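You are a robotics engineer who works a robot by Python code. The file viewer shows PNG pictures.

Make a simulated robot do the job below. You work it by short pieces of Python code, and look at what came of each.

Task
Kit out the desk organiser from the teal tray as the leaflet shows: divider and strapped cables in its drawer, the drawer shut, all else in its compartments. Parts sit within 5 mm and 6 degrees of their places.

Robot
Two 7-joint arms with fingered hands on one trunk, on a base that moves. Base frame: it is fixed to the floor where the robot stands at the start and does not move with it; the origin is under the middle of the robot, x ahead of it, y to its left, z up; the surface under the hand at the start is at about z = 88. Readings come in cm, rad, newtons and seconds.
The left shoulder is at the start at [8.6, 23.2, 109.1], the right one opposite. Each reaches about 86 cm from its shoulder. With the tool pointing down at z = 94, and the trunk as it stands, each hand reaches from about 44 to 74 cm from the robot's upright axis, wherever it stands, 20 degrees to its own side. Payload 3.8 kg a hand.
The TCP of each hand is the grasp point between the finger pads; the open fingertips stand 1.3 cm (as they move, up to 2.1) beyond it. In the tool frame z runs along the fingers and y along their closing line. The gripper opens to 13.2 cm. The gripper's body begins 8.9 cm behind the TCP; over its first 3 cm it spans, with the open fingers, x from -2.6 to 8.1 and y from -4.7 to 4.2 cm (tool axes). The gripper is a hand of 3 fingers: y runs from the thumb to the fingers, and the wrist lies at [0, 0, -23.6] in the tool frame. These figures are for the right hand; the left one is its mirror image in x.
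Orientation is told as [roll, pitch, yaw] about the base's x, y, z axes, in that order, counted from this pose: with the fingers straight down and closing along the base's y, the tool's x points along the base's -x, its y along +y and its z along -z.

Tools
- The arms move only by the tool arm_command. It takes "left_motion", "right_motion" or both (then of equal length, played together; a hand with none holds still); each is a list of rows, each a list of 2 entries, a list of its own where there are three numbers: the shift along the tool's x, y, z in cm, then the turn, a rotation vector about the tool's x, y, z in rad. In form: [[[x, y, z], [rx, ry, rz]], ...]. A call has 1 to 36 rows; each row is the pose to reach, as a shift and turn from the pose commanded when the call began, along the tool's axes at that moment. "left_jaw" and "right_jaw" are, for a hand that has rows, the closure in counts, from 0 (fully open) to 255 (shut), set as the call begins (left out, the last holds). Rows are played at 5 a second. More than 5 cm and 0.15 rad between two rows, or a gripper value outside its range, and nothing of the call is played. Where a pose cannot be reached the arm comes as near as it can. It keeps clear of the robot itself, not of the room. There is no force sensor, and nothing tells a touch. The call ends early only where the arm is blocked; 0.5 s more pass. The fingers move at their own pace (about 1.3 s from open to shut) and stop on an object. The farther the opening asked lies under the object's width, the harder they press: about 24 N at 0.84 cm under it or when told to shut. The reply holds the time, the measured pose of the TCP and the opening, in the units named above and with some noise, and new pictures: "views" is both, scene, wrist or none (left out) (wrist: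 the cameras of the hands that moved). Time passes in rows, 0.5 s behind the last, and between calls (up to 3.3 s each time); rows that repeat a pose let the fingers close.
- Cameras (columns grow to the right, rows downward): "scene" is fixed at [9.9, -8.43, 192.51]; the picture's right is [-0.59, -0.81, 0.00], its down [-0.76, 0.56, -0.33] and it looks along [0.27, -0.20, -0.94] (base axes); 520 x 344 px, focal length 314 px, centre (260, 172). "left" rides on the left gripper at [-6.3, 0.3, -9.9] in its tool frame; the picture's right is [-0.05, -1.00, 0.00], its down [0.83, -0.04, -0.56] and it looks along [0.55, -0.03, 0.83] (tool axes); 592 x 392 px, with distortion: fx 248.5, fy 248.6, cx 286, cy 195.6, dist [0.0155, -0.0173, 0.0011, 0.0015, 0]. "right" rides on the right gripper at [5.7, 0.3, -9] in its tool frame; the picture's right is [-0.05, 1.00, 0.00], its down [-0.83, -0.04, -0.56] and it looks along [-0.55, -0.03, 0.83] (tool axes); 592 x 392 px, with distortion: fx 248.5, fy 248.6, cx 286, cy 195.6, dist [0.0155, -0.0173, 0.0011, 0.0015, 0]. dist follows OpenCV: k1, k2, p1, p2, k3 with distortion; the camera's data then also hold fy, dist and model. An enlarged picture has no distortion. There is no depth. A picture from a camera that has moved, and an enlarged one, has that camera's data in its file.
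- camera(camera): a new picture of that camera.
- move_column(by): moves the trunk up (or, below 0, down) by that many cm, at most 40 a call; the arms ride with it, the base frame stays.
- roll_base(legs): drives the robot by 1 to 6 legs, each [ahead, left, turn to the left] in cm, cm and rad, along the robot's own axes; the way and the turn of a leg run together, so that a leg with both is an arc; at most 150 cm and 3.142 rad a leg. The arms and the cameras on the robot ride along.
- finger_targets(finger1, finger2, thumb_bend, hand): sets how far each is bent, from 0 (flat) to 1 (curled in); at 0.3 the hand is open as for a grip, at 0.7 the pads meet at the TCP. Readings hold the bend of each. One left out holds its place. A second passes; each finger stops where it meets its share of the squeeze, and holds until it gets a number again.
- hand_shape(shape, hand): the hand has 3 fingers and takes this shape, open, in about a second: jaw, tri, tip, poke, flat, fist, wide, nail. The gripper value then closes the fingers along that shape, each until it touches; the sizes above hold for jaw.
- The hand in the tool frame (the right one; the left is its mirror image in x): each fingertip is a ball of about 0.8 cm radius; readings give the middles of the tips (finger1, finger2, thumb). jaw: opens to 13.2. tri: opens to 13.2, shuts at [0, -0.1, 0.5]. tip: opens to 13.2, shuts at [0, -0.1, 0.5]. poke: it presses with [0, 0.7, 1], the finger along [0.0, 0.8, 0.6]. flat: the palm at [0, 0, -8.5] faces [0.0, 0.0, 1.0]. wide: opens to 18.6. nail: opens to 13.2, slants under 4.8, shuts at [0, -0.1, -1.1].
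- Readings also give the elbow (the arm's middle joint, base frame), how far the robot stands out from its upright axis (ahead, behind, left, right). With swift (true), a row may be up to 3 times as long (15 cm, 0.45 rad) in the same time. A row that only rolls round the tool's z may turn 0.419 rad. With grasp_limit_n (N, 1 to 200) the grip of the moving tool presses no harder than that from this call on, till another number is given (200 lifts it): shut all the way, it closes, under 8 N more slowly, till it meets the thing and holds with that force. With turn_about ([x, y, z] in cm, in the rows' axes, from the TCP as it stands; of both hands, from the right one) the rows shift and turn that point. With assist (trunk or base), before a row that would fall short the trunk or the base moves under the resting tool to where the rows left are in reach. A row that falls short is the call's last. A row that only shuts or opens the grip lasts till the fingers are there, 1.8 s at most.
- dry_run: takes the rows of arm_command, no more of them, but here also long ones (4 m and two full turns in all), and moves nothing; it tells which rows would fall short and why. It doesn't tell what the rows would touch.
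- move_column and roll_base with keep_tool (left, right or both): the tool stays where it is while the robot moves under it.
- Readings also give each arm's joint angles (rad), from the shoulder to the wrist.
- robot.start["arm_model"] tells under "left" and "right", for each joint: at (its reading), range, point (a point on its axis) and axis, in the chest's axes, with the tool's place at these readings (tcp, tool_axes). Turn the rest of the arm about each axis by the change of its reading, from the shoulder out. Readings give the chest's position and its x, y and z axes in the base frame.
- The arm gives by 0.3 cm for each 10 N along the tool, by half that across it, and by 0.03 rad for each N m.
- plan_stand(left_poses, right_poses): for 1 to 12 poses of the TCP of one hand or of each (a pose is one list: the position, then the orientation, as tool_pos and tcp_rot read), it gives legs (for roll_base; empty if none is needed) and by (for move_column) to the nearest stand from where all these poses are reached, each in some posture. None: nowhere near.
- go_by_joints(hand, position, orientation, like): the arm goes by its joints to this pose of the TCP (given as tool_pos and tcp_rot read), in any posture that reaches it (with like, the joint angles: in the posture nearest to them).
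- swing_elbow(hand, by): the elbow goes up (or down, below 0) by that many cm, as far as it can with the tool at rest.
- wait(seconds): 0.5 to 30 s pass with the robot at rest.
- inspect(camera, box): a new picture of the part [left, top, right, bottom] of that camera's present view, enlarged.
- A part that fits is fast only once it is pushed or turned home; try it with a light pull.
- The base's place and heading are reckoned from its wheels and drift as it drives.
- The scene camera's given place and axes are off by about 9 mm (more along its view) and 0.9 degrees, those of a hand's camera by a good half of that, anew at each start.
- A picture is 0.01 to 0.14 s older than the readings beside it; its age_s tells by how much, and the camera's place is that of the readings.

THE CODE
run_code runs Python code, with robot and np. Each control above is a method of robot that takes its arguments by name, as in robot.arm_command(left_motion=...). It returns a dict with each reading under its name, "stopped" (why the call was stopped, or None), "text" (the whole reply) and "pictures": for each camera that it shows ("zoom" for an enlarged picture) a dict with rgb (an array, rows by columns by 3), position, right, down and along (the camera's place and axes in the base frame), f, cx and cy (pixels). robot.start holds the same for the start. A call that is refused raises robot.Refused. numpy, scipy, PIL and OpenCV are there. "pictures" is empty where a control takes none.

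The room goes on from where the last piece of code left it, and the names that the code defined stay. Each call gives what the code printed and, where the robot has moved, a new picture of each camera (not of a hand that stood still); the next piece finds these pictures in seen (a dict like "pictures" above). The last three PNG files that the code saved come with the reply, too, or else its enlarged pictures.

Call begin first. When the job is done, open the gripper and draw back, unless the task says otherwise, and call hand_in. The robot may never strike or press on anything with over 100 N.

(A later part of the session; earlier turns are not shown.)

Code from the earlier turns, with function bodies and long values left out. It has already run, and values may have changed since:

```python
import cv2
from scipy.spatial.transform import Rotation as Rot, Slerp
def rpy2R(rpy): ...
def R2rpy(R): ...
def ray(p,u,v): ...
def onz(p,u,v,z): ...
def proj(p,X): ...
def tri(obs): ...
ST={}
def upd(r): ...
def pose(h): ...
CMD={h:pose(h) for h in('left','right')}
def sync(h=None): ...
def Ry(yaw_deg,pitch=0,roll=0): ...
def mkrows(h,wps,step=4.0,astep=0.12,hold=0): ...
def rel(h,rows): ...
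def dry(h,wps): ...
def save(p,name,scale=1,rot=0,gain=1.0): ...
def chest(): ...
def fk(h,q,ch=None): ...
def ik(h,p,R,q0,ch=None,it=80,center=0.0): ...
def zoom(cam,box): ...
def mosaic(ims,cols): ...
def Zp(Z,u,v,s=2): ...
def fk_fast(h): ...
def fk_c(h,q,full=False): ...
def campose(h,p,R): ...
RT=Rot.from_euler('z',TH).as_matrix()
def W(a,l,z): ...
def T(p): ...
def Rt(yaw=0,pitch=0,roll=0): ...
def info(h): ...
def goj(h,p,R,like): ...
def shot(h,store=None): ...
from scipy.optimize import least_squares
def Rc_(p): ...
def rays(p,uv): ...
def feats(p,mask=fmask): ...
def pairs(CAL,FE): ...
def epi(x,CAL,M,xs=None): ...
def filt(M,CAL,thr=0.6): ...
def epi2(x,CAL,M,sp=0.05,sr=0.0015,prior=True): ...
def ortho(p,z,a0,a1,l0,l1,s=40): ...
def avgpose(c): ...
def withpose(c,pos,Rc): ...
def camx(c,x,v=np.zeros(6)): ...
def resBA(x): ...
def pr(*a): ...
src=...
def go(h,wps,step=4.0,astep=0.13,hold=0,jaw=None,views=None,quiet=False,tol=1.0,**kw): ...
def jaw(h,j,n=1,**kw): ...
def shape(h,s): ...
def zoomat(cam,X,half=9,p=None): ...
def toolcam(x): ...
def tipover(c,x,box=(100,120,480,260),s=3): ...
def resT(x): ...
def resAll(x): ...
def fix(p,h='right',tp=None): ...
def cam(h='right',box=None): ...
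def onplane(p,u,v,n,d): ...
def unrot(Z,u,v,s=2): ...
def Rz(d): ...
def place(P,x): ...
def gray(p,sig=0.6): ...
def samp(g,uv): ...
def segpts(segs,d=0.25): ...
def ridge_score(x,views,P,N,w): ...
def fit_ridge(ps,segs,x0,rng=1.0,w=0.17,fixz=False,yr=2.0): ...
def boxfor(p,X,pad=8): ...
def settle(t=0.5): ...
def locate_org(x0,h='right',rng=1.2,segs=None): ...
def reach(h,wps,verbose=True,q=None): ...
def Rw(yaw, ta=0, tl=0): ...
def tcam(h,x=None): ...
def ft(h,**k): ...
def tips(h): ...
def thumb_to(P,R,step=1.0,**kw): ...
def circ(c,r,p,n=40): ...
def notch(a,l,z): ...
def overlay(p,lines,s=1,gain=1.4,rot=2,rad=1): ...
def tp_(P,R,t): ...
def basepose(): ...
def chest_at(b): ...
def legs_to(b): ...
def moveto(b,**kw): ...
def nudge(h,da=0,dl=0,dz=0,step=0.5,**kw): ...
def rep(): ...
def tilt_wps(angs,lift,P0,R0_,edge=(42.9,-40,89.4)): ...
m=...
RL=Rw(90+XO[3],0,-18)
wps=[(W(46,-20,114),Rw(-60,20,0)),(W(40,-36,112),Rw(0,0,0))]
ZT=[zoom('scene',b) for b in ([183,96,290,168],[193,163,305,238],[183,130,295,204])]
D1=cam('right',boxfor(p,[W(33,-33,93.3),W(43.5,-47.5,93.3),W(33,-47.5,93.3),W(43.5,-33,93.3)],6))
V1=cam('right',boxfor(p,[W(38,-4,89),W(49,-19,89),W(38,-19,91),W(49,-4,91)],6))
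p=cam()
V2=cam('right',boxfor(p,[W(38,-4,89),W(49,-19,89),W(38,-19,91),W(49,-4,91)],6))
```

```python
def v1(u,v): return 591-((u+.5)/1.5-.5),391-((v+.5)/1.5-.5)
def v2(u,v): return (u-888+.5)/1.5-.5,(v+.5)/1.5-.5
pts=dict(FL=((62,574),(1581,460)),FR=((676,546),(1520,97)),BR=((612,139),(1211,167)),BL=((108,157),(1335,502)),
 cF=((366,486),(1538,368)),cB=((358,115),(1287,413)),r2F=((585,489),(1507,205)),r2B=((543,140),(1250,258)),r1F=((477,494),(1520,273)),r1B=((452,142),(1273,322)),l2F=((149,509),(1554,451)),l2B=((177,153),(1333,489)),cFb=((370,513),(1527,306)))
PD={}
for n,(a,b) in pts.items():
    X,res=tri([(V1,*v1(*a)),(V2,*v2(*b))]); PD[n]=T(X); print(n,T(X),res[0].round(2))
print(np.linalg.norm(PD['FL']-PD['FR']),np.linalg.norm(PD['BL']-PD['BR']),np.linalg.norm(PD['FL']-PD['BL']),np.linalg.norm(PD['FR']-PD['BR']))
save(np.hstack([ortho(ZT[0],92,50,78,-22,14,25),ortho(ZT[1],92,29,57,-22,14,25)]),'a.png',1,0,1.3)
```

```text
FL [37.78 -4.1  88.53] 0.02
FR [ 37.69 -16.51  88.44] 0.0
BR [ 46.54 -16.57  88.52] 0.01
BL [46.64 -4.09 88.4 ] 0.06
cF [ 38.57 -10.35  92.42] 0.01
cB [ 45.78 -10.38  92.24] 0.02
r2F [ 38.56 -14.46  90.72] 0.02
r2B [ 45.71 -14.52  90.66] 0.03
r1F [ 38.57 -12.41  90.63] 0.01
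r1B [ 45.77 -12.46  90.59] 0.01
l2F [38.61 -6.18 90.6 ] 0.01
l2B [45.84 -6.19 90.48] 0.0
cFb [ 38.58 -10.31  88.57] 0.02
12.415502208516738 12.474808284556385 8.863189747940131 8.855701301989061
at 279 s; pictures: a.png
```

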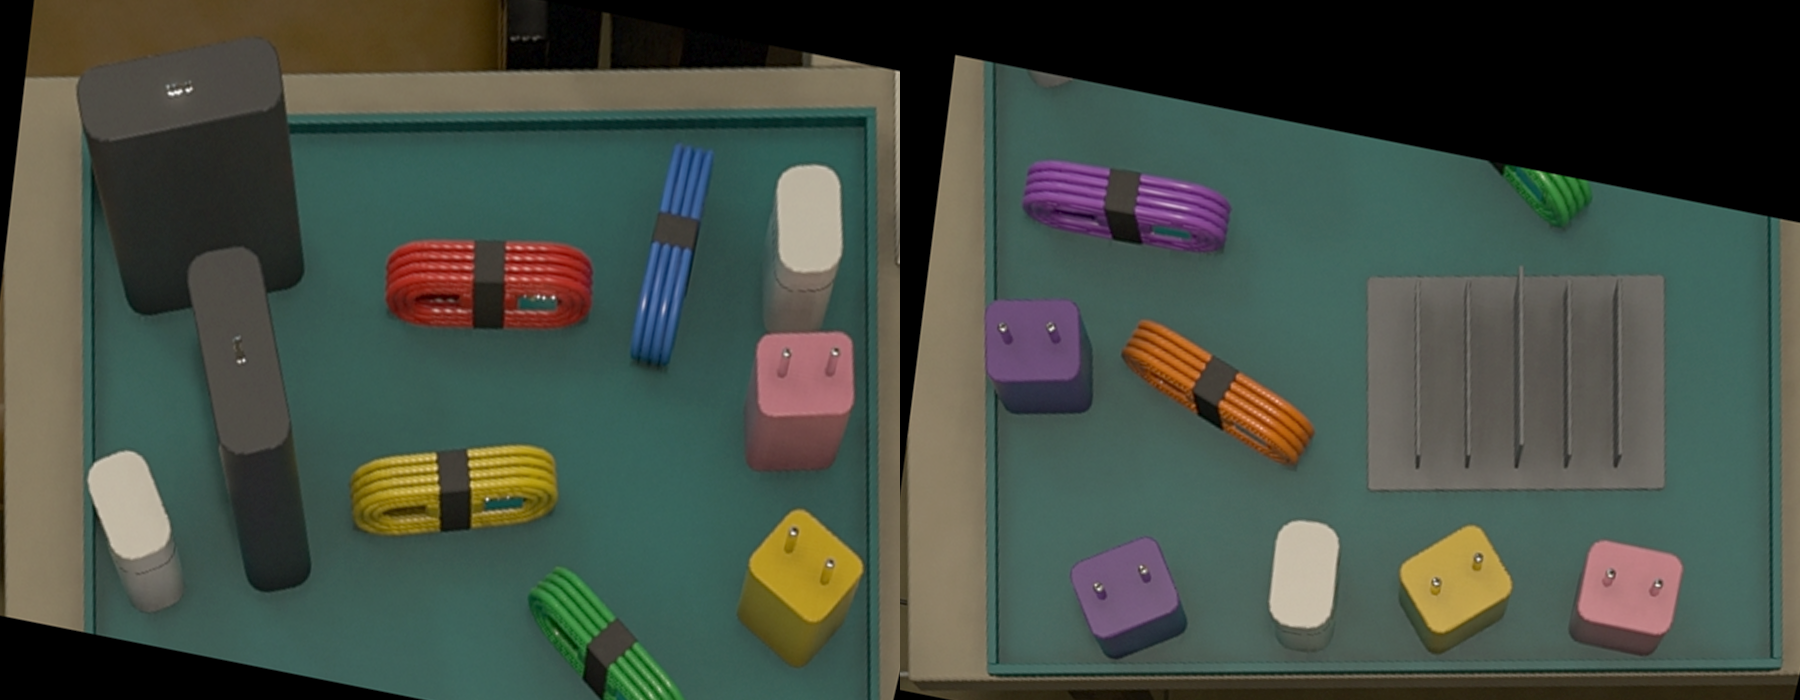

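```python
def mpose(h='right'):
    p=cam(h); return p['tp'],p['tR']
def fine(h,P,R,n=3,tol=0.07,atol=0.25,step=1.0,verbose=True):
    # drive the measured pose to (P,R)
    for i in range(n):
        settle(); p,Rm=mpose(h); e=P-p; ea=Rot.from_matrix(R@Rm.T).as_rotvec()
        if np.abs(T(e)).max()<tol and np.degrees(np.abs(ea).max())<atol: break
        pc,Rc=CMD[h]; go(h,[(pc+e*0.85,Rot.from_rotvec(ea*0.7).as_matrix()@Rc)],step=step,quiet=True)
    else:
        settle(); p,Rm=mpose(h); e=P-p; ea=Rot.from_matrix(R@Rm.T).as_rotvec()
    if verbose: print('fine',T(p),'res',T(e),np.degrees(T(ea)),'it',i)
    return p,Rm
def j4w(w): return float(np.clip(255*(1-w/13.2),0,255))
Rg=Rw(-0.3)
go('right',[(W(42.17,-10.33,103),Rg),(W(42.17,-10.33,96),Rg)],jaw=j4w(2.2))
fine('right',W(42.17,-10.3,94.5),Rg)
p,R=CMD['right']; go('right',[(p+[0,0,-2.35],R)],step=0.8); settle(); print(tips('right'))
a=cam('right',[140,60,440,260])
jaw('right',255,6,grasp_limit_n=10); print(tips('right'))
b=cam('right',[140,60,440,260])
nudge('right',0,0,3,step=0.8); settle(); print(tips('right'))
c=cam('right',[140,60,440,260])
save(mosaic([x['rgb'][:392] for x in(a,b,c)],3),'a.png',1,2,1.6)
```

```text
right T [ 41.99 -10.23  96.19] rpyT [-0.23  0.11 -0.44] err [-0.18  0.1   0.19] w 2.19
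fine [ 42.22 -10.27  94.49] res [-0.05 -0.03  0.01] [-0.13  0.06 -0.05] it 2
right T [ 42.16 -10.22  92.1 ] rpyT [ 0.17 -0.23 -0.27] err [-0.05  0.24  0.05] w 2.27
[[ 40.96  -8.3   91.67]
 [ 43.35  -8.34  91.62]
 [ 42.15 -12.21  91.69]]
right T [ 42.15 -10.25  92.08] rpyT [-0.06 -0.06 -0.32] err [-0.05  0.21  0.03] w 0.97
[[ 40.91  -9.41  91.57]
 [ 43.36  -9.48  91.54]
 [ 42.13 -12.01  91.7 ]]
right T [ 42.14 -10.45  95.24] rpyT [ 0.06 -0.06 -0.32] err [-0.07  0.01  0.19] w 0.98
[[ 40.94  -9.77  94.83]
 [ 43.32  -9.71  94.91]
 [ 42.07 -12.3   94.9 ]]
at 291 s; pictures: scene, right, a.png
```

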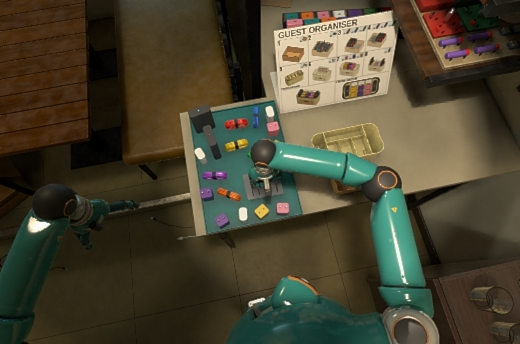

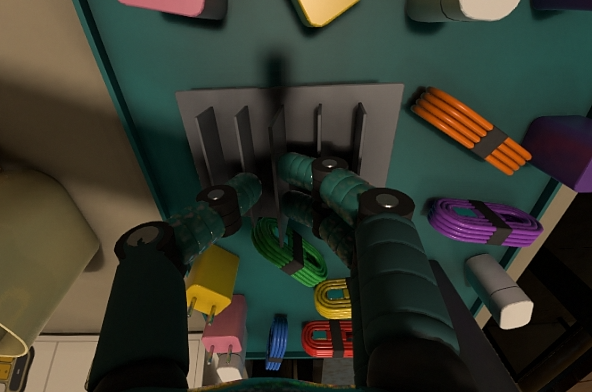

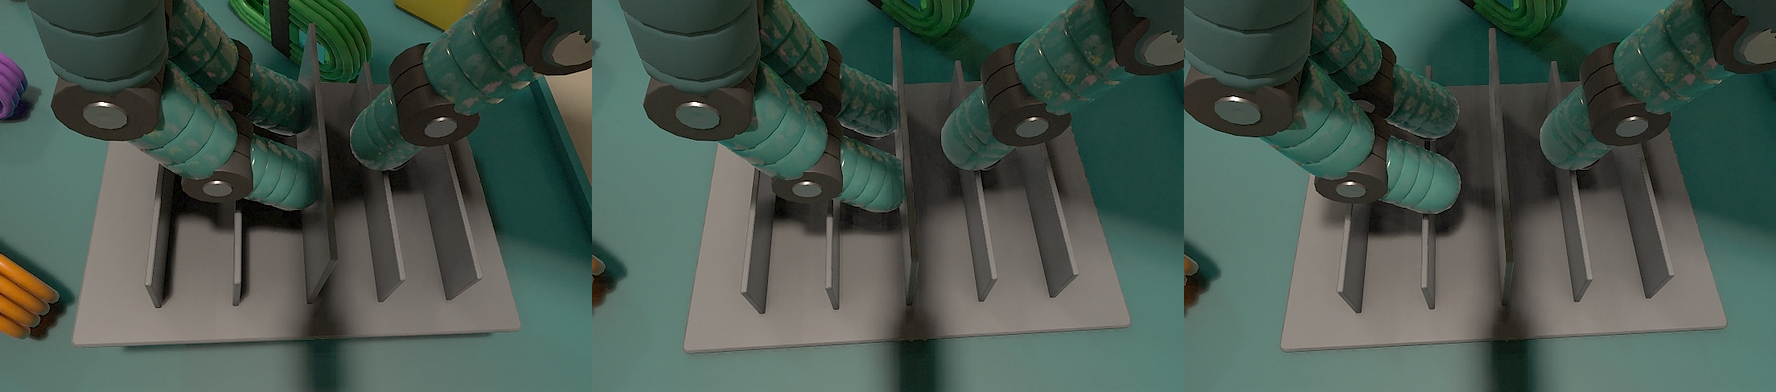

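```python
nudge('right',0,0,-2.85,step=0.6,quiet=True)
jaw('right',j4w(2.4),4,quiet=True); nudge('right',0,0,2.5,step=1.0,quiet=True)
jaw('right',j4w(1.3),4,quiet=True); settle(); print(tips('right'))
DIV=[((-3.5,k*2.07,3.85 if k==0 else 2.1),(3.5,k*2.07,3.85 if k==0 else 2.1)) for k in(-2,-1,0,1,2)]
DIVE=[((-4.43,-6.2,0),(-4.43,6.2,0)),((4.43,-6.2,0),(4.43,6.2,0)),((-4.43,6.22,0),(4.43,6.22,0)),((-4.43,-6.22,0),(4.43,-6.22,0))]
a=cam('right',[140,60,440,260])
save(overlay(a,[(place(segpts(DIV+DIVE)[0],[42.17,-10.33,88.5,-0.3]),(255,0,0))],1.5,1.6,2),'a.png')
```

```text
STOPPED None [0.01 0.44 1.24] [ 0.26 -0.66  0.24]
right T [ 42.21 -10.02  93.44] rpyT [ 0.4  -0.46 -0.04] w 0.01 q [1.634, 0.578, -1.285, 1.414, 1.546, -1.529, -0.401] elb [ 27.75 -36.3  117.81]
Traceback (most recent call last):
  File "code73", line 2, in <module>
    nudge('right',0,0,-2.85,step=0.6,quiet=True)
    ~~~~~^^^^^^^^^^^^^^^^^^^^^^^^^^^^^^^^^^^^^^^
  File "code47", line 6, in nudge
    p,R=CMD[h]; return go(h,[(p+W(da,dl,dz),R)],step=step,**kw)
                       ~~^^^^^^^^^^^^^^^^^^^^^^^^^^^^^^^^^^^^^^
RuntimeError: move not finished
at 293 s; pictures: scene, right
```

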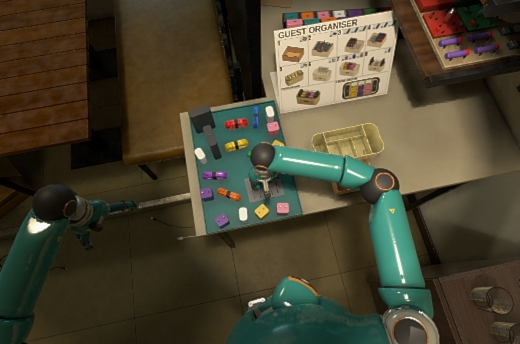

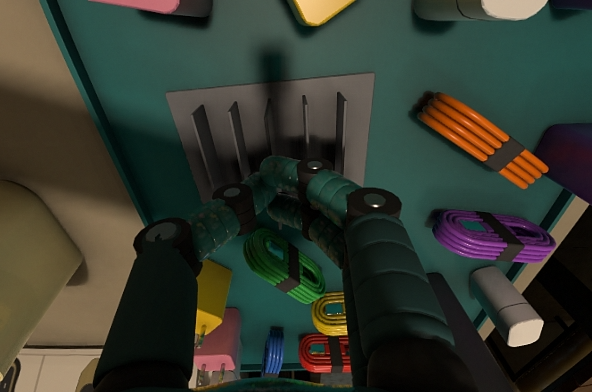

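```python
go('right',[(W(42.2,-10.3,97),Rg)],step=1.5,quiet=True)
go('right',[(W(43,-10.5,101),Rg)],jaw=j4w(9),hold=3,quiet=True); settle()
DIV=[((-3.5,k*2.07,3.85 if k==0 else 2.1),(3.5,k*2.07,3.85 if k==0 else 2.1)) for k in(-2,-1,0,1,2)]
DIVE=[((-4.43,-6.2,0),(-4.43,6.2,0)),((4.43,-6.2,0),(4.43,6.2,0)),((-4.43,6.22,0),(4.43,6.22,0)),((-4.43,-6.22,0),(4.43,-6.22,0))]
def pose6(x,P,base=None):
    # x=(a,l,z,yaw,rot about a,rot about l) in table frame
    R=Rot.from_rotvec(np.radians([x[4],x[5],0])).as_matrix()@Rz(x[3]) if len(x)>4 else Rz(x[3])
    return (np.asarray(P,float)@R.T+np.asarray(x[:3]))@RT.T
from scipy.ndimage import distance_transform_edt, binary_erosion, binary_fill_holes, label
def hsv(p): return cv2.cvtColor(cv2.GaussianBlur(p['rgb'],(0,0),0.8),cv2.COLOR_RGB2HSV_FULL).astype(float)*[360/256,1/255,1/255]
a=cam('right',[150,10,430,200]); H=hsv(a)
m=(H[...,1]<0.3)&((H[...,0]<70)|(H[...,0]>250))
save(np.hstack([overlay(a,[(place(segpts(DIV+DIVE)[0],[42.17,-10.33,88.5,-0.3]),(255,0,0))],1,1.6,2),np.rot90(np.dstack([m*255]*3).astype(np.uint8),2)]),'a.png')
```

```text
STOPPED None [ 0.05 -0.35 -1.13] [-0.24  0.56  0.15]
right T [ 42.25 -10.65  95.87] rpyT [-0.46  0.4  -0.15] w 0.01 q [1.669, 0.593, -1.26, 1.414, 1.581, -1.588, -0.407] elb [ 27.71 -36.68 119.49]
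Traceback (most recent call last):
  File "code74", line 2, in <module>
    go('right',[(W(42.2,-10.3,97),Rg)],step=1.5,quiet=True)
    ~~^^^^^^^^^^^^^^^^^^^^^^^^^^^^^^^^^^^^^^^^^^^^^^^^^^^^^
RuntimeError: move not finished
at 294 s; pictures: scene, right
```

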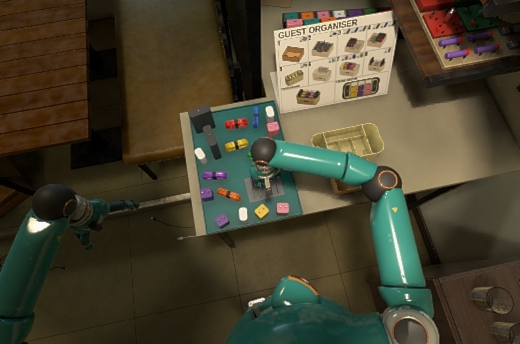

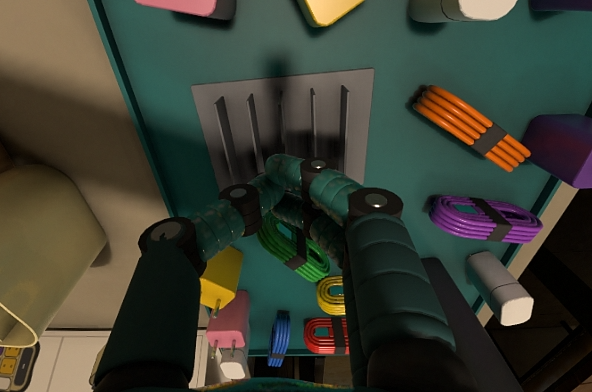

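```python
exec(src.replace("sync(h); info(h); raise","(sync(h) if (r['stopped'] or any('short' in l for l in extra)) else None); info(h); raise"))
go('right',[(W(43,-10.5,101),Rg)],jaw=j4w(9),hold=3); settle()
DIV=[((-3.5,k*2.07,3.85 if k==0 else 2.1),(3.5,k*2.07,3.85 if k==0 else 2.1)) for k in(-2,-1,0,1,2)]
DIVE=[((-4.43,-6.2,0),(-4.43,6.2,0)),((4.43,-6.2,0),(4.43,6.2,0)),((-4.43,6.22,0),(4.43,6.22,0)),((-4.43,-6.22,0),(4.43,-6.22,0))]
def R6(x): return Rot.from_rotvec(np.radians([x[4],x[5],0])).as_matrix()@Rz(x[3]) if len(x)>4 else Rz(x[3])
def place(P,x): return (np.asarray(P,float)@R6(x).T+np.asarray(x[:3]))@RT.T
from scipy.ndimage import distance_transform_edt, binary_erosion, binary_fill_holes, label
def hsv(p): return cv2.cvtColor(cv2.GaussianBlur(p['rgb'],(0,0),0.8),cv2.COLOR_RGB2HSV_FULL).astype(float)*[360/256,1/255,1/255]
a=cam('right',[150,10,430,200]); H=hsv(a)
m=(H[...,1]<0.3)&((H[...,0]<70)|(H[...,0]>250))
save(np.hstack([overlay(a,[(place(segpts(DIV+DIVE)[0],[42.17,-10.33,88.5,-0.3]),(255,0,0))],1,1.6,2),np.rot90(np.dstack([m*255]*3).astype(np.uint8),2)]),'a.png')
```

```text
right T [ 42.91 -10.46 100.93] rpyT [-0.    0.06 -0.78] err [-0.09  0.04 -0.07] w 8.75
at 296 s; pictures: scene, right, a.png
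```

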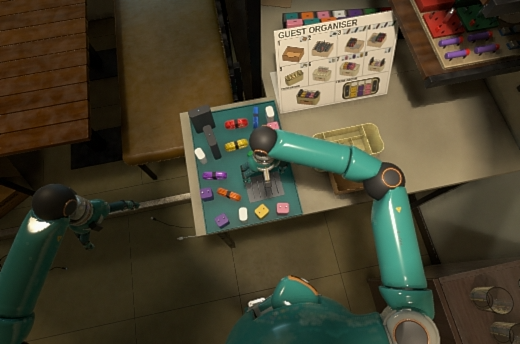

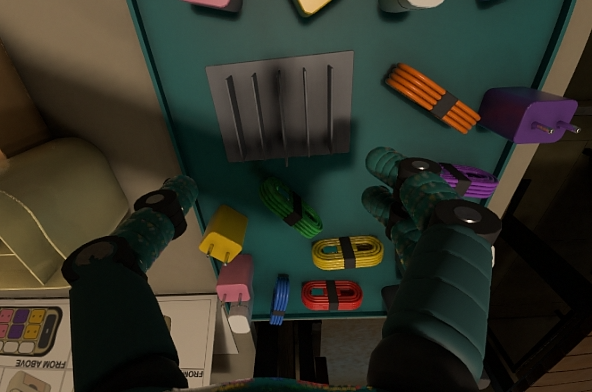

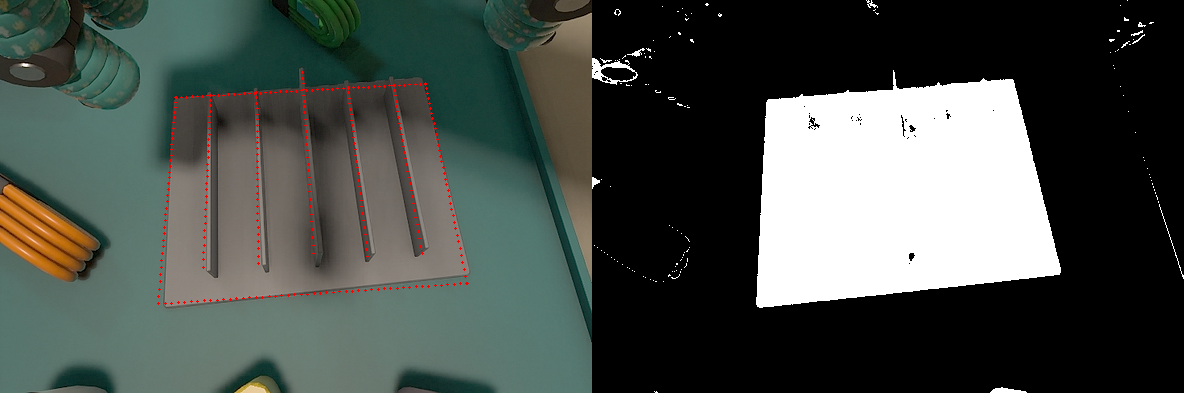

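```python
def sdist(hull,B):
    e=np.roll(hull,-1,0)-hull; Ln=np.linalg.norm(e,axis=1); k=Ln>1e-6; n=np.c_[e[k,1],-e[k,0]]/Ln[k,None]; h=hull[k]
    c=hull.mean(0); n*=np.sign(((h-c)*n).sum(1))[:,None]
    return (B@n.T-(h*n).sum(1)).max(1)
def hullof(p,X):
    uv=proj(p,X); idx=cv2.convexHull(uv.astype(np.float32),returnPoints=False).ravel(); return uv[idx]
def boundary(p,m,X,margin,n=350):
    hl=hullof(p,X); reg=np.zeros(m.shape,np.uint8); cv2.fillConvexPoly(reg,np.round(hl).astype(np.int32),1)
    m=cv2.morphologyEx(m.astype(np.uint8),cv2.MORPH_OPEN,np.ones((3,3),np.uint8))
    lab,k=label(m); keep=[i for i in range(1,k+1) if (reg[lab==i].sum()>150 and reg[lab==i].mean()>0.12)]
    m=binary_fill_holes(np.isin(lab,keep)).astype(np.uint8)
    cs,_=cv2.findContours(m,cv2.RETR_EXTERNAL,cv2.CHAIN_APPROX_NONE)
    if not cs: return np.zeros((0,2))
    B=np.vstack([c[:,0] for c in cs]).astype(float); H,Wd=m.shape
    B=B[(B[:,0]>1)&(B[:,0]<Wd-2)&(B[:,1]>1)&(B[:,1]<H-2)]
    B=B[np.abs(sdist(hl,B))<margin]
    return B[::max(1,len(B)//n)]
def fit_sil(views,model,x0,sig,margin=0.9,verbose=True,dims0=None,dsig=None):
    x0=np.array(x0,float); x0=np.r_[x0,np.zeros(6-len(x0))]; sig=np.array(sig,float)
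    if dims0 is not None: x0=np.r_[x0,dims0]; sig=np.r_[sig,dsig]
    pts=(lambda x:place(model(*x[6:]),x[:6])) if dims0 is not None else (lambda x:place(model,x))
    pc=[p['f']/((W(*x0[:3])-p['position'])@p['along']) for p,m in views]
    Bs=[boundary(p,m,pts(x0),margin*c) for (p,m),c in zip(views,pc)]
    free=sig>0; d=np.zeros(free.sum())
    def X(d): x=x0.copy(); x[free]+=d*sig[free]; return x
    def raw(d):
        P=pts(X(d)); return np.concatenate([(sdist(hullof(p,P),B)+0.5)/c for (p,m),B,c in zip(views,Bs,pc)])
    for s_ in (0.3,0.1,0.035):
        def res(d):
            e=raw(d)/s_; w=np.where(e>0,1.5,1.0)
            return np.r_[np.sign(e)*np.sqrt(w*np.log1p(e*e))*0.6,d]
        d=least_squares(res,d,diff_step=None,max_nfev=40).x
    e=raw(d); x=X(d)
    if verbose: print('fit',x,'inl %.2f n %d'%((np.abs(e)<0.06).mean(),len(e)))
    return x
def hull_line(p,X):
    uv=proj(p,X); idx=cv2.convexHull(uv.astype(np.float32),returnPoints=False).ravel(); Q=X[idx]; out=[]
    for a,b in zip(Q,np.roll(Q,-1,0)):
        n=max(1,int(np.linalg.norm(b-a)/0.25)); out.append(a+(b-a)*np.arange(n)[:,None]/n)
    return np.vstack(out)
MDIV=np.array([[sa*4.43,sl*6.225,z] for sa in(-1,1) for sl in(-1,1) for z in(0,-0.14)])
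def mgrey(p): H=hsv(p); return (H[...,1]<0.3)&((H[...,0]<70)|(H[...,0]>250))
xd=fit_sil([(a,mgrey(a))],MDIV,[42.2,-10.4,88.5,2],[1,1,0.5,5,0,0])
Rg=Rw(xd[3])
go('right',[(W(xd[0],xd[1],96),Rg)],jaw=j4w(1.5),hold=3,quiet=True)
fine('right',W(xd[0],xd[1],94.5),Rg)
p,R=CMD['right']; go('right',[(p+[0,0,-2.1],R)],step=0.8); settle(); print(tips('right'))
a=cam('right',[140,60,440,260])
jaw('right',255,6,grasp_limit_n=12); print(tips('right'))
b=cam('right',[140,60,440,260])
save(mosaic([np.rot90(x['rgb'][:392],2) for x in(a,b)],2),'a.png',1,0,1.6)
```

```text
fit [ 42.25 -10.39  88.46   1.84   0.     0.  ] inl 0.95 n 477
fine [ 42.26 -10.44  94.57] res [-0.01  0.06 -0.07] [-0.09  0.2   0.15] it 2
right T [ 42.22 -10.49  92.38] rpyT [ 0.11 -0.23  1.68] err [ 0.01  0.02 -0.01] w 1.5
[[ 40.9   -9.02  91.9 ]
 [ 43.37  -8.98  91.84]
 [ 42.25 -12.11  92.05]]
right T [ 42.21 -10.49  92.38] rpyT [ 0.11 -0.23  1.68] err [-0.    0.02 -0.01] w 0.0
[[ 41.01  -9.67  91.83]
 [ 43.43  -9.68  91.9 ]
 [ 42.27 -11.14  91.97]]
at 304 s; pictures: scene, right, a.png
```

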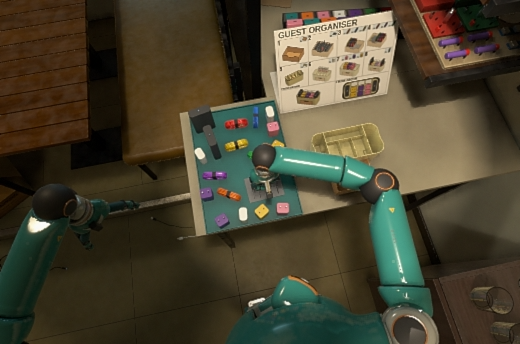

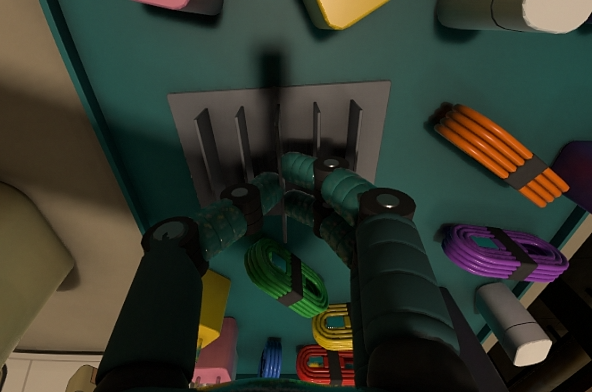

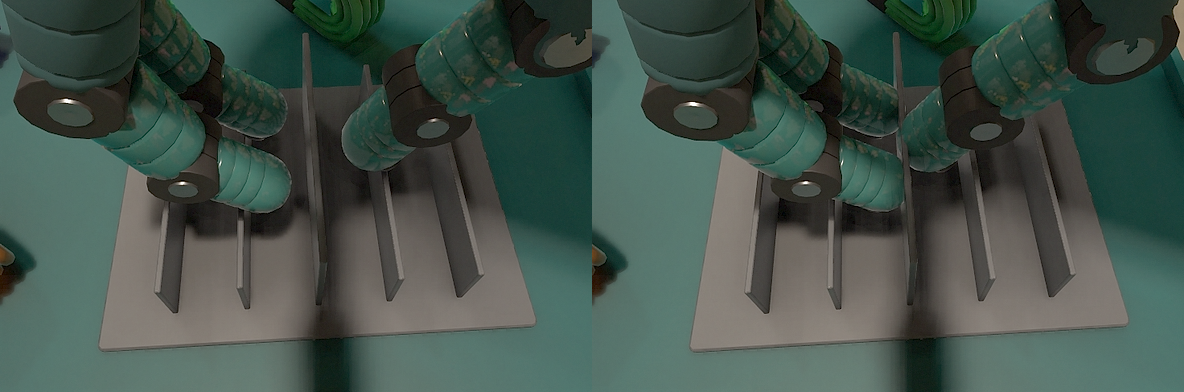

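```python
jaw('right',j4w(0.7),4,quiet=True); nudge('right',0,0,-0.3,quiet=True); jaw('right',255,6,quiet=True); print(tips('right'))
nudge('right',0,0,2,step=0.5,quiet=True); settle(1.5); print(ST['right_fingertips'])
b=cam('right',[140,60,440,260])
x=fit_sil([(b,mgrey(b))],MDIV,[xd[0],xd[1],90.5,xd[3]],[0.5,0.5,0.5,3,5,5])
save(overlay(b,[(place(segpts(DIV+DIVE)[0],x),(255,0,0))],1.5,1.6,2),'a.png')
```

```text
[[ 40.9   -9.84  91.54]
 [ 43.28  -9.75  91.51]
 [ 42.13 -11.11  91.68]]
[[1.22, 0.67, 0.49], [-1.16, 0.69, 0.53], [0.02, -0.64, 0.35]]
fit [ 42.24 -10.73  90.62   2.05  -1.44  -0.53] inl 0.78 n 371
at 311 s; pictures: scene, right, a.png
```

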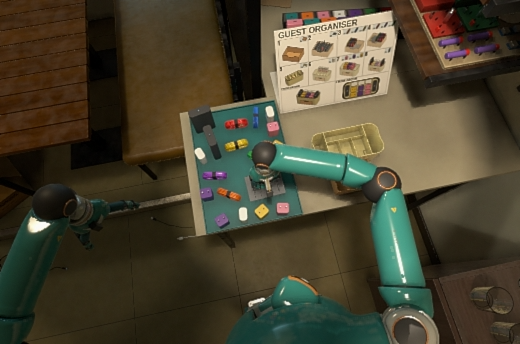

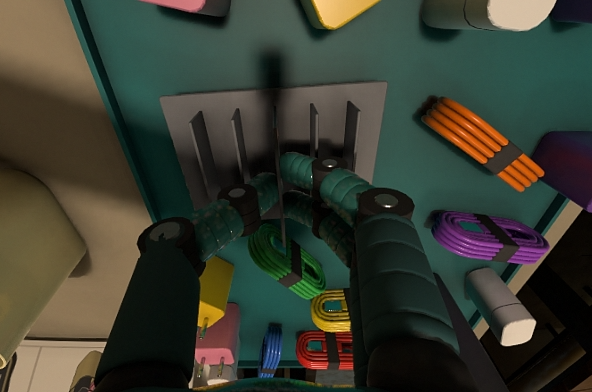

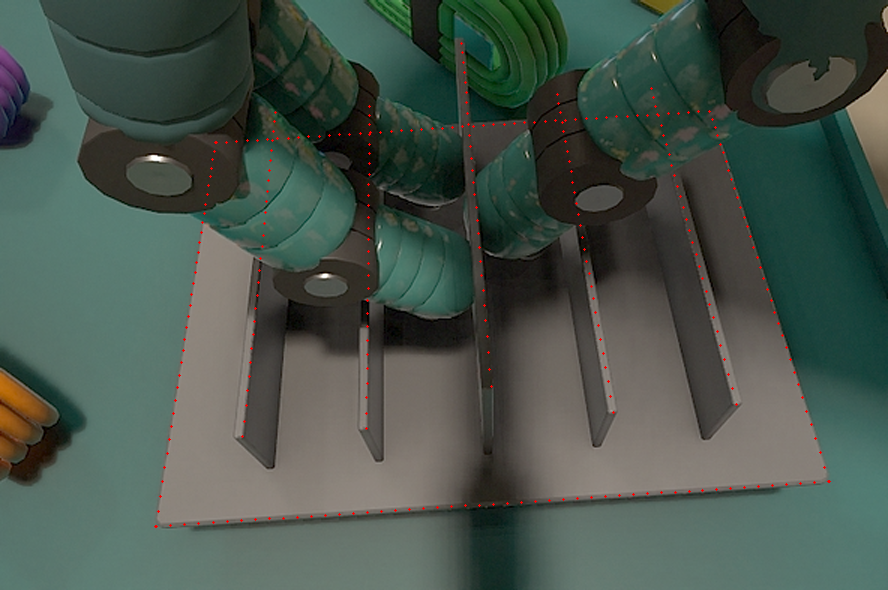

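```python
def inhand(x,p):   # object pose in tool frame
    return p['tR'].T@(W(*x[:3])-p['tp']), p['tR'].T@RT@R6(x)
def x_of(ih,P,R):
    Ro=RT.T@R@ih[1]; c=T(P+R@ih[0]); yaw=np.degrees(np.arctan2(Ro[1,0]-Ro[0,1],Ro[0,0]+Ro[1,1])); rv=np.degrees(Rot.from_matrix(Ro@Rz(yaw).T).as_rotvec())
    return np.r_[c,yaw,rv[0],rv[1]]
def tool_for(ih,x):
    R=RT@R6(x)@ih[1].T; return W(*x[:3])-R@ih[0],R
IH=inhand(x,b); print(IH[0])
DRW=[((-4.78,2.9,0),(-4.78,6.3,0)),((-4.78,-2.9,0),(-4.78,-6.3,0)),((-4.6,6.435,0),(-2.7,6.435,0)),((-1.7,6.435,0),(3.6,6.435,0)),((-4.6,-6.435,0),(-2.7,-6.435,0)),((-1.7,-6.435,0),(3.6,-6.435,0))]
XD,sc_=fit_ridge([D1],DRW,[38.78,-40.2,93.2,0.2],0.4,w=0.15,yr=1); print(XD,sc_)
go('right',[(W(42,-10.5,104.5),Rg,1.5),(W(46,-40.2,106.5),Rw(0.3),2.5)]); settle()
p=cam(); D2=cam('right',boxfor(p,place(segpts(DRW)[0],XD),15))
print(fit_ridge([D2],DRW,XD,0.4,w=0.15,yr=1))
save(overlay(D2,[(place(segpts(DRW)[0],XD),(255,0,0))],1.5,1.5,2),'a.png')
```

```text
[-0.04 -0.21  3.43]
[ 38.76 -40.15  93.29   0.45] 0.7866297201639826
right T [ 45.89 -40.35 106.6 ] rpyT [-0.17 -0.06  0.19] err [-0.11 -0.15  0.1 ] w 0.0
(array([ 38.33, -40.17,  93.3 ,   0.65]), np.float64(0.4205617063289593))
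at 316 s; pictures: scene, right, a.png
```

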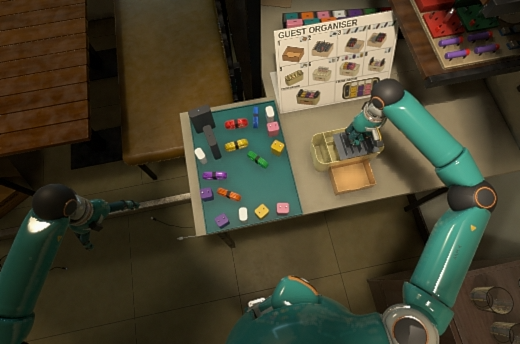

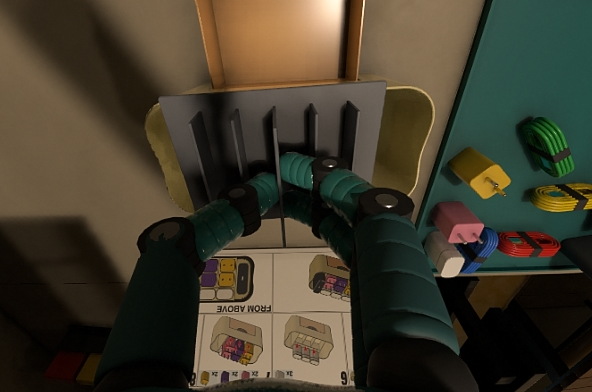

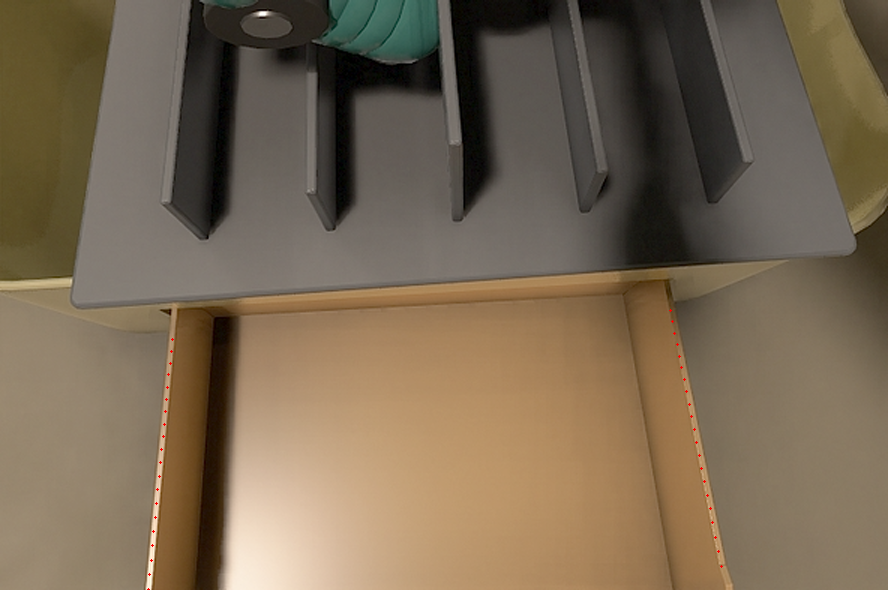

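```python
XD=np.array([38.76,-40.16,93.3,0.5])
def tgt(a,l,z,yaw,ra=0,rl=0): return tool_for(IH,[a,l,z,yaw,ra,rl])
go('right',[(W(37.8,-40.2,106),Rw(0.3),2.5),(*tgt(38.0,-40.16,99,0.5,0,5),2.0),(*tgt(38.2,-40.16,95,0.5,0,5),1.2)],quiet=True)
fine('right',*tgt(38.3,-40.16,94.2,0.5,0,5))
b=cam('right',[130,50,430,250])
xp=x_of(IH,b['tp'],b['tR']); print(xp)
save(overlay(b,[(place(segpts(DIV+DIVE)[0],xp),(255,0,0)),(place(segpts(DRW)[0],XD),(0,0,255))],2,1.6,2),'a.png')
```

```text
fine [ 38.67 -40.1   97.62] res [-0.1   0.05  0.  ] [ 0.42  0.02 -0.26] it 2
[ 38.4  -40.24  94.2    0.74  -0.44   4.98]
at 322 s; pictures: scene, right, a.png
```

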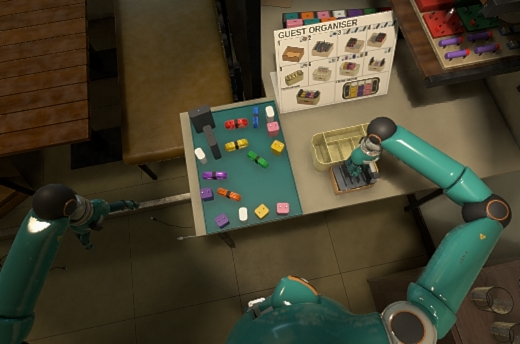

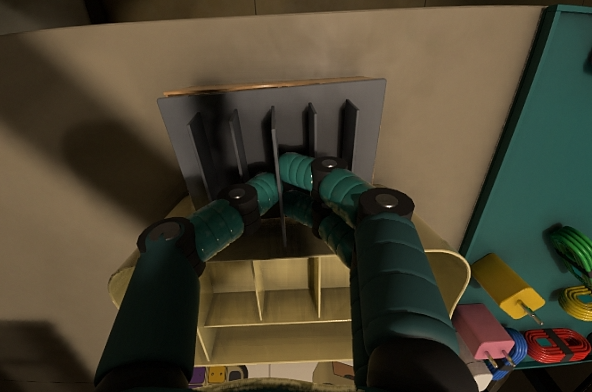

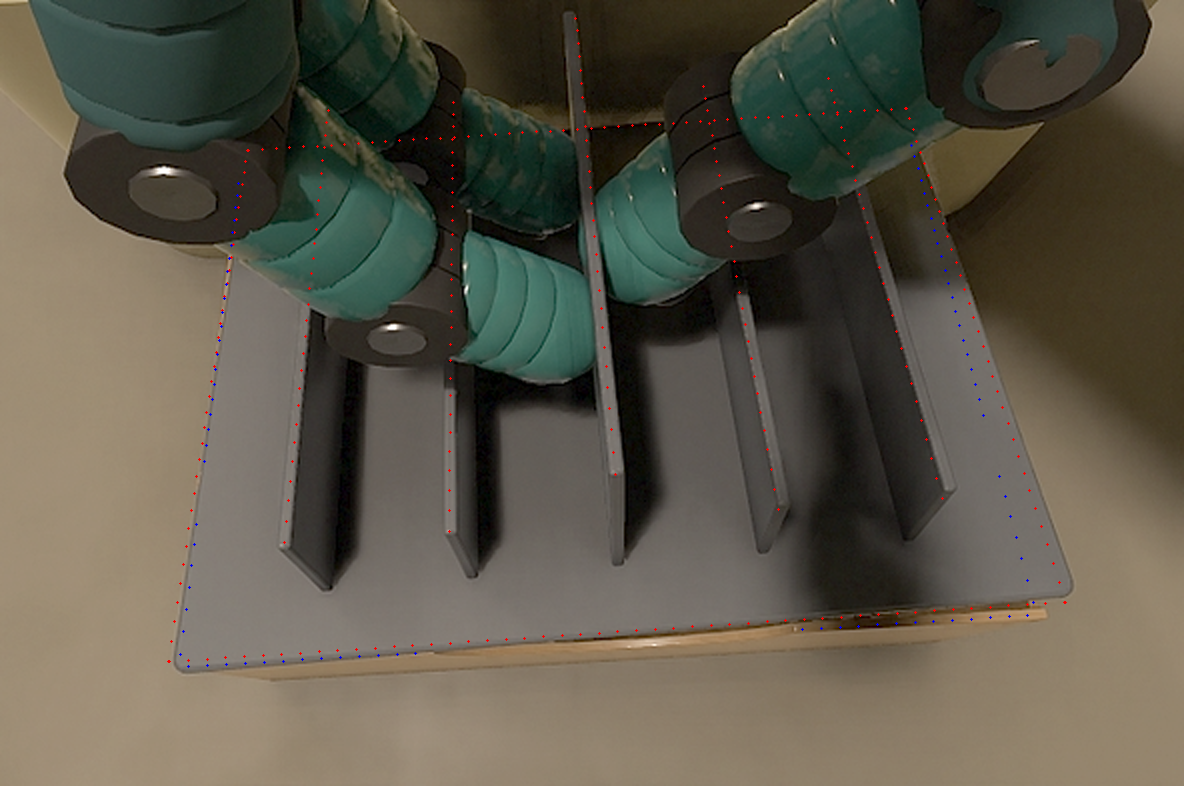

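```python
def mgrey2(p): H=hsv(p); return (H[...,1]<0.13)&(H[...,2]>0.08)
x=fit_sil([(b,mgrey2(b))],MDIV,xp,[0.3,0.3,0.15,3,3,3],margin=0.4)
IH=inhand(x,b); print(IH[0])
fine('right',*tgt(38.35,-40.19,94.1,0.5,0,5))
ims=[]
def look(box=[130,50,430,250],extra=()):
    b=cam('right',box); xp=x_of(IH,b['tp'],b['tR']); ims.append(overlay(b,[(place(segpts(DIVE)[0],xp),(255,0,0))],1.5,1.6,2)); print('pred',xp); return b
look()
nudge('right',0,0,-0.85,step=0.3,quiet=True); settle(); look()
save(np.hstack(ims),'a.png')
```

```text
code76:35: RuntimeWarning: Mean of empty slice.
  if verbose: print('fit',x,'inl %.2f n %d'%((np.abs(e)<0.06).mean(),len(e)))
numpy/_core/_methods.py:144: RuntimeWarning: invalid value encountered in scalar divide
  ret = ret.dtype.type(ret / rcount)
fit [ 38.4  -40.24  94.2    0.74  -0.44   4.98] inl nan n 0
[-0.04 -0.21  3.43]
fine [ 38.56 -40.03  97.6 ] res [ 0.06 -0.04 -0.07] [-0.05  0.09  0.22] it 2
pred [ 38.29 -40.14  94.17   0.28   0.07   4.91]
pred [ 38.22 -40.16  93.25   0.26   0.08   4.98]
at 327 s; pictures: scene, right, a.png
```

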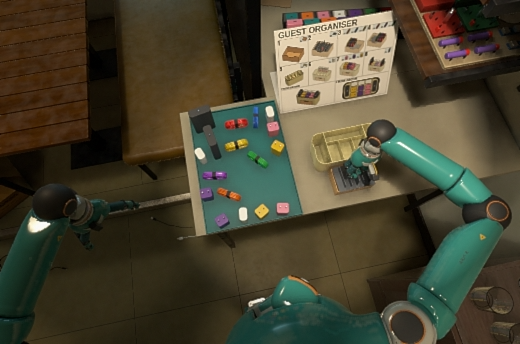

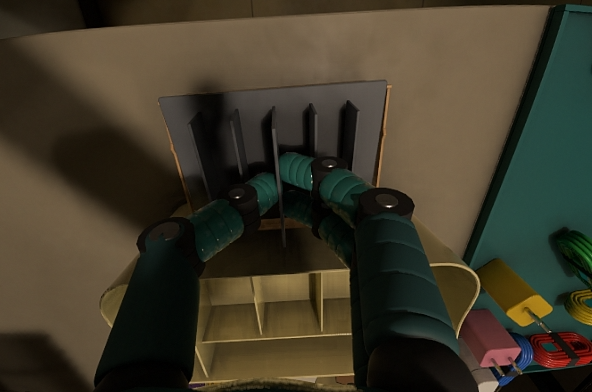

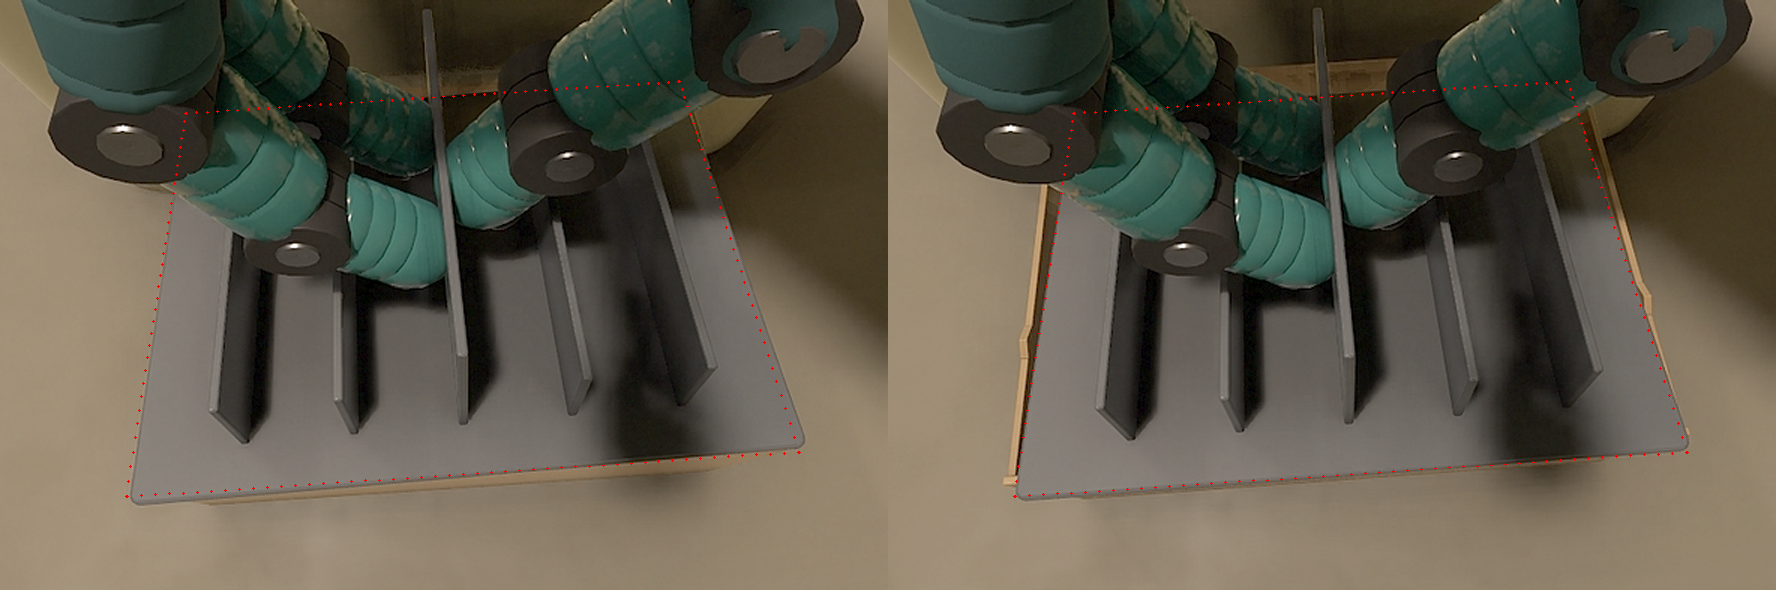

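```python
ims=[]
def nudge_obj(da=0,dl=0,dz=0,dyaw=0,dra=0,drl=0,step=0.3,h='right',**kw):
    P,R=CMD[h]; c=P+R@IH[0]; D=RT@Rot.from_rotvec(np.radians([dra,drl,dyaw])).as_matrix()@RT.T
    return go(h,[(c+W(da,dl,dz)+D@(P-c),D@R)],step=step,astep=0.04,quiet=True,**kw)
nudge_obj(0.55,0.08,-0.05,-0.4); settle(); look()
nudge_obj(0,0,-1.0,0,0,-3); settle(); look()
save(np.hstack(ims),'a.png')
```

```text
pred [ 38.79 -40.05  93.19   0.26   0.1    4.93]
pred [ 38.7  -40.06  92.1    0.27  -0.1    2.1 ]
at 330 s; pictures: scene, right, a.png
```

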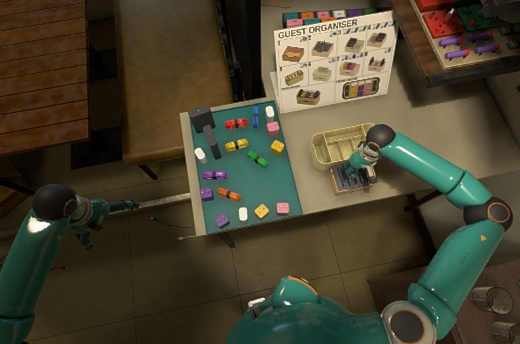

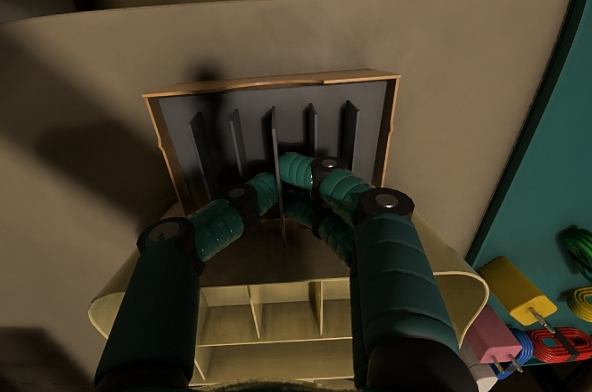

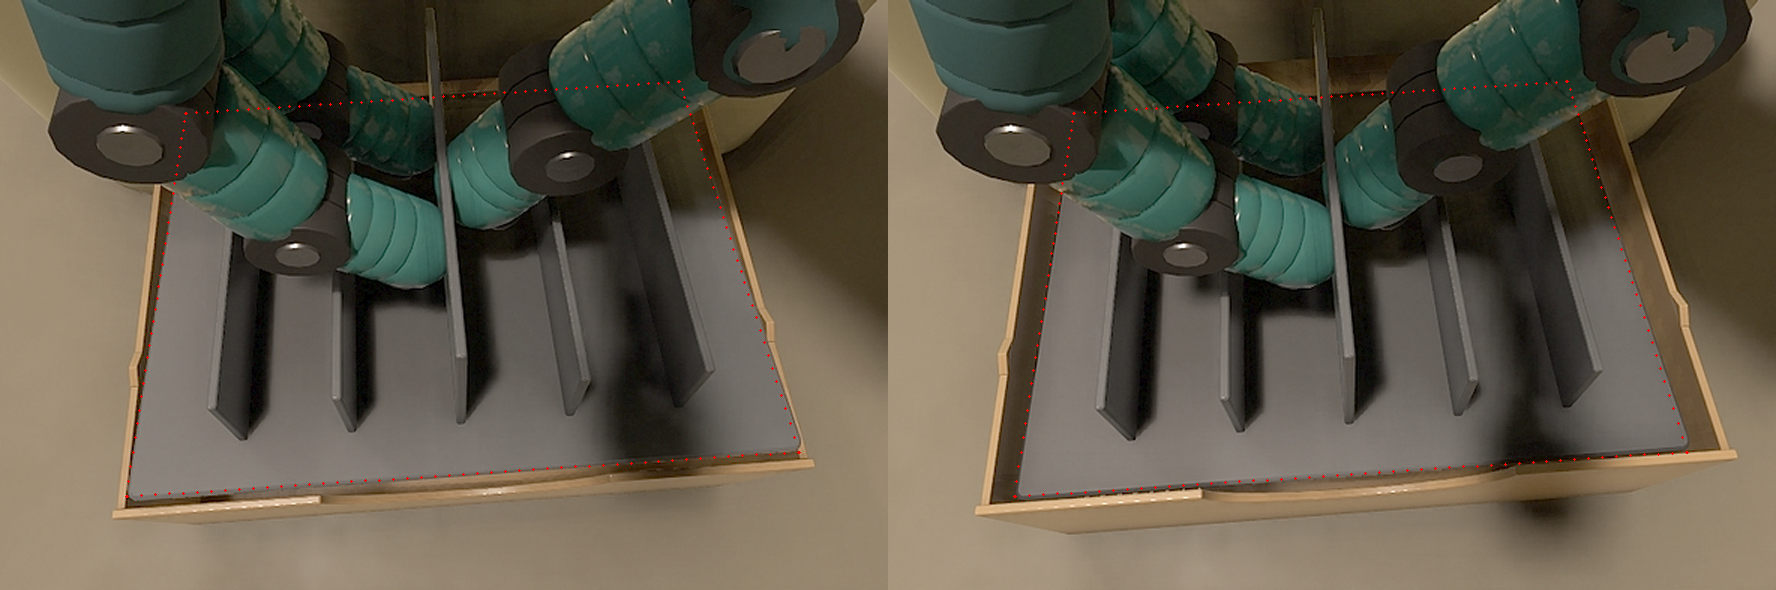

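```python
ims=[]
nudge_obj(0.05,-0.05,-3.25,0,0,-2,step=0.5); settle(); look()
jaw('right',j4w(1.0),4,quiet=True)
nudge('right',0,0,3,step=0.8,quiet=True)
go('right',[(W(39,-40.2,102),Rw(0.3))],jaw=j4w(9),hold=2,quiet=True); settle()
p=cam(); D2=cam('right',boxfor(p,place(segpts(DRW)[0],XD),15))
XD2,sc_=fit_ridge([D2],DRW,XD,0.4,w=0.15,yr=1); print(XD2,sc_)
xv,sc_=fit_ridge([D2],DIV,[38.76,-40.16,88.75,0.5],0.3,w=0.15,yr=1); print(xv,sc_)
save(np.hstack([ims[0][:588],overlay(D2,[(place(segpts(DRW)[0],XD2),(0,0,255)),(place(segpts(DIV+DIVE)[0],xv),(255,0,0))],1.5,1.5,2)[:588]]),'a.png')
```

```text
pred [ 38.73 -40.02  89.     0.29   0.04   0.36]
[ 38.8  -39.82  92.85   0.59] 0.541030273185081
[ 38.65 -39.84  88.56   0.96] 0.6654959278776117
at 337 s; pictures: scene, right, a.png
```

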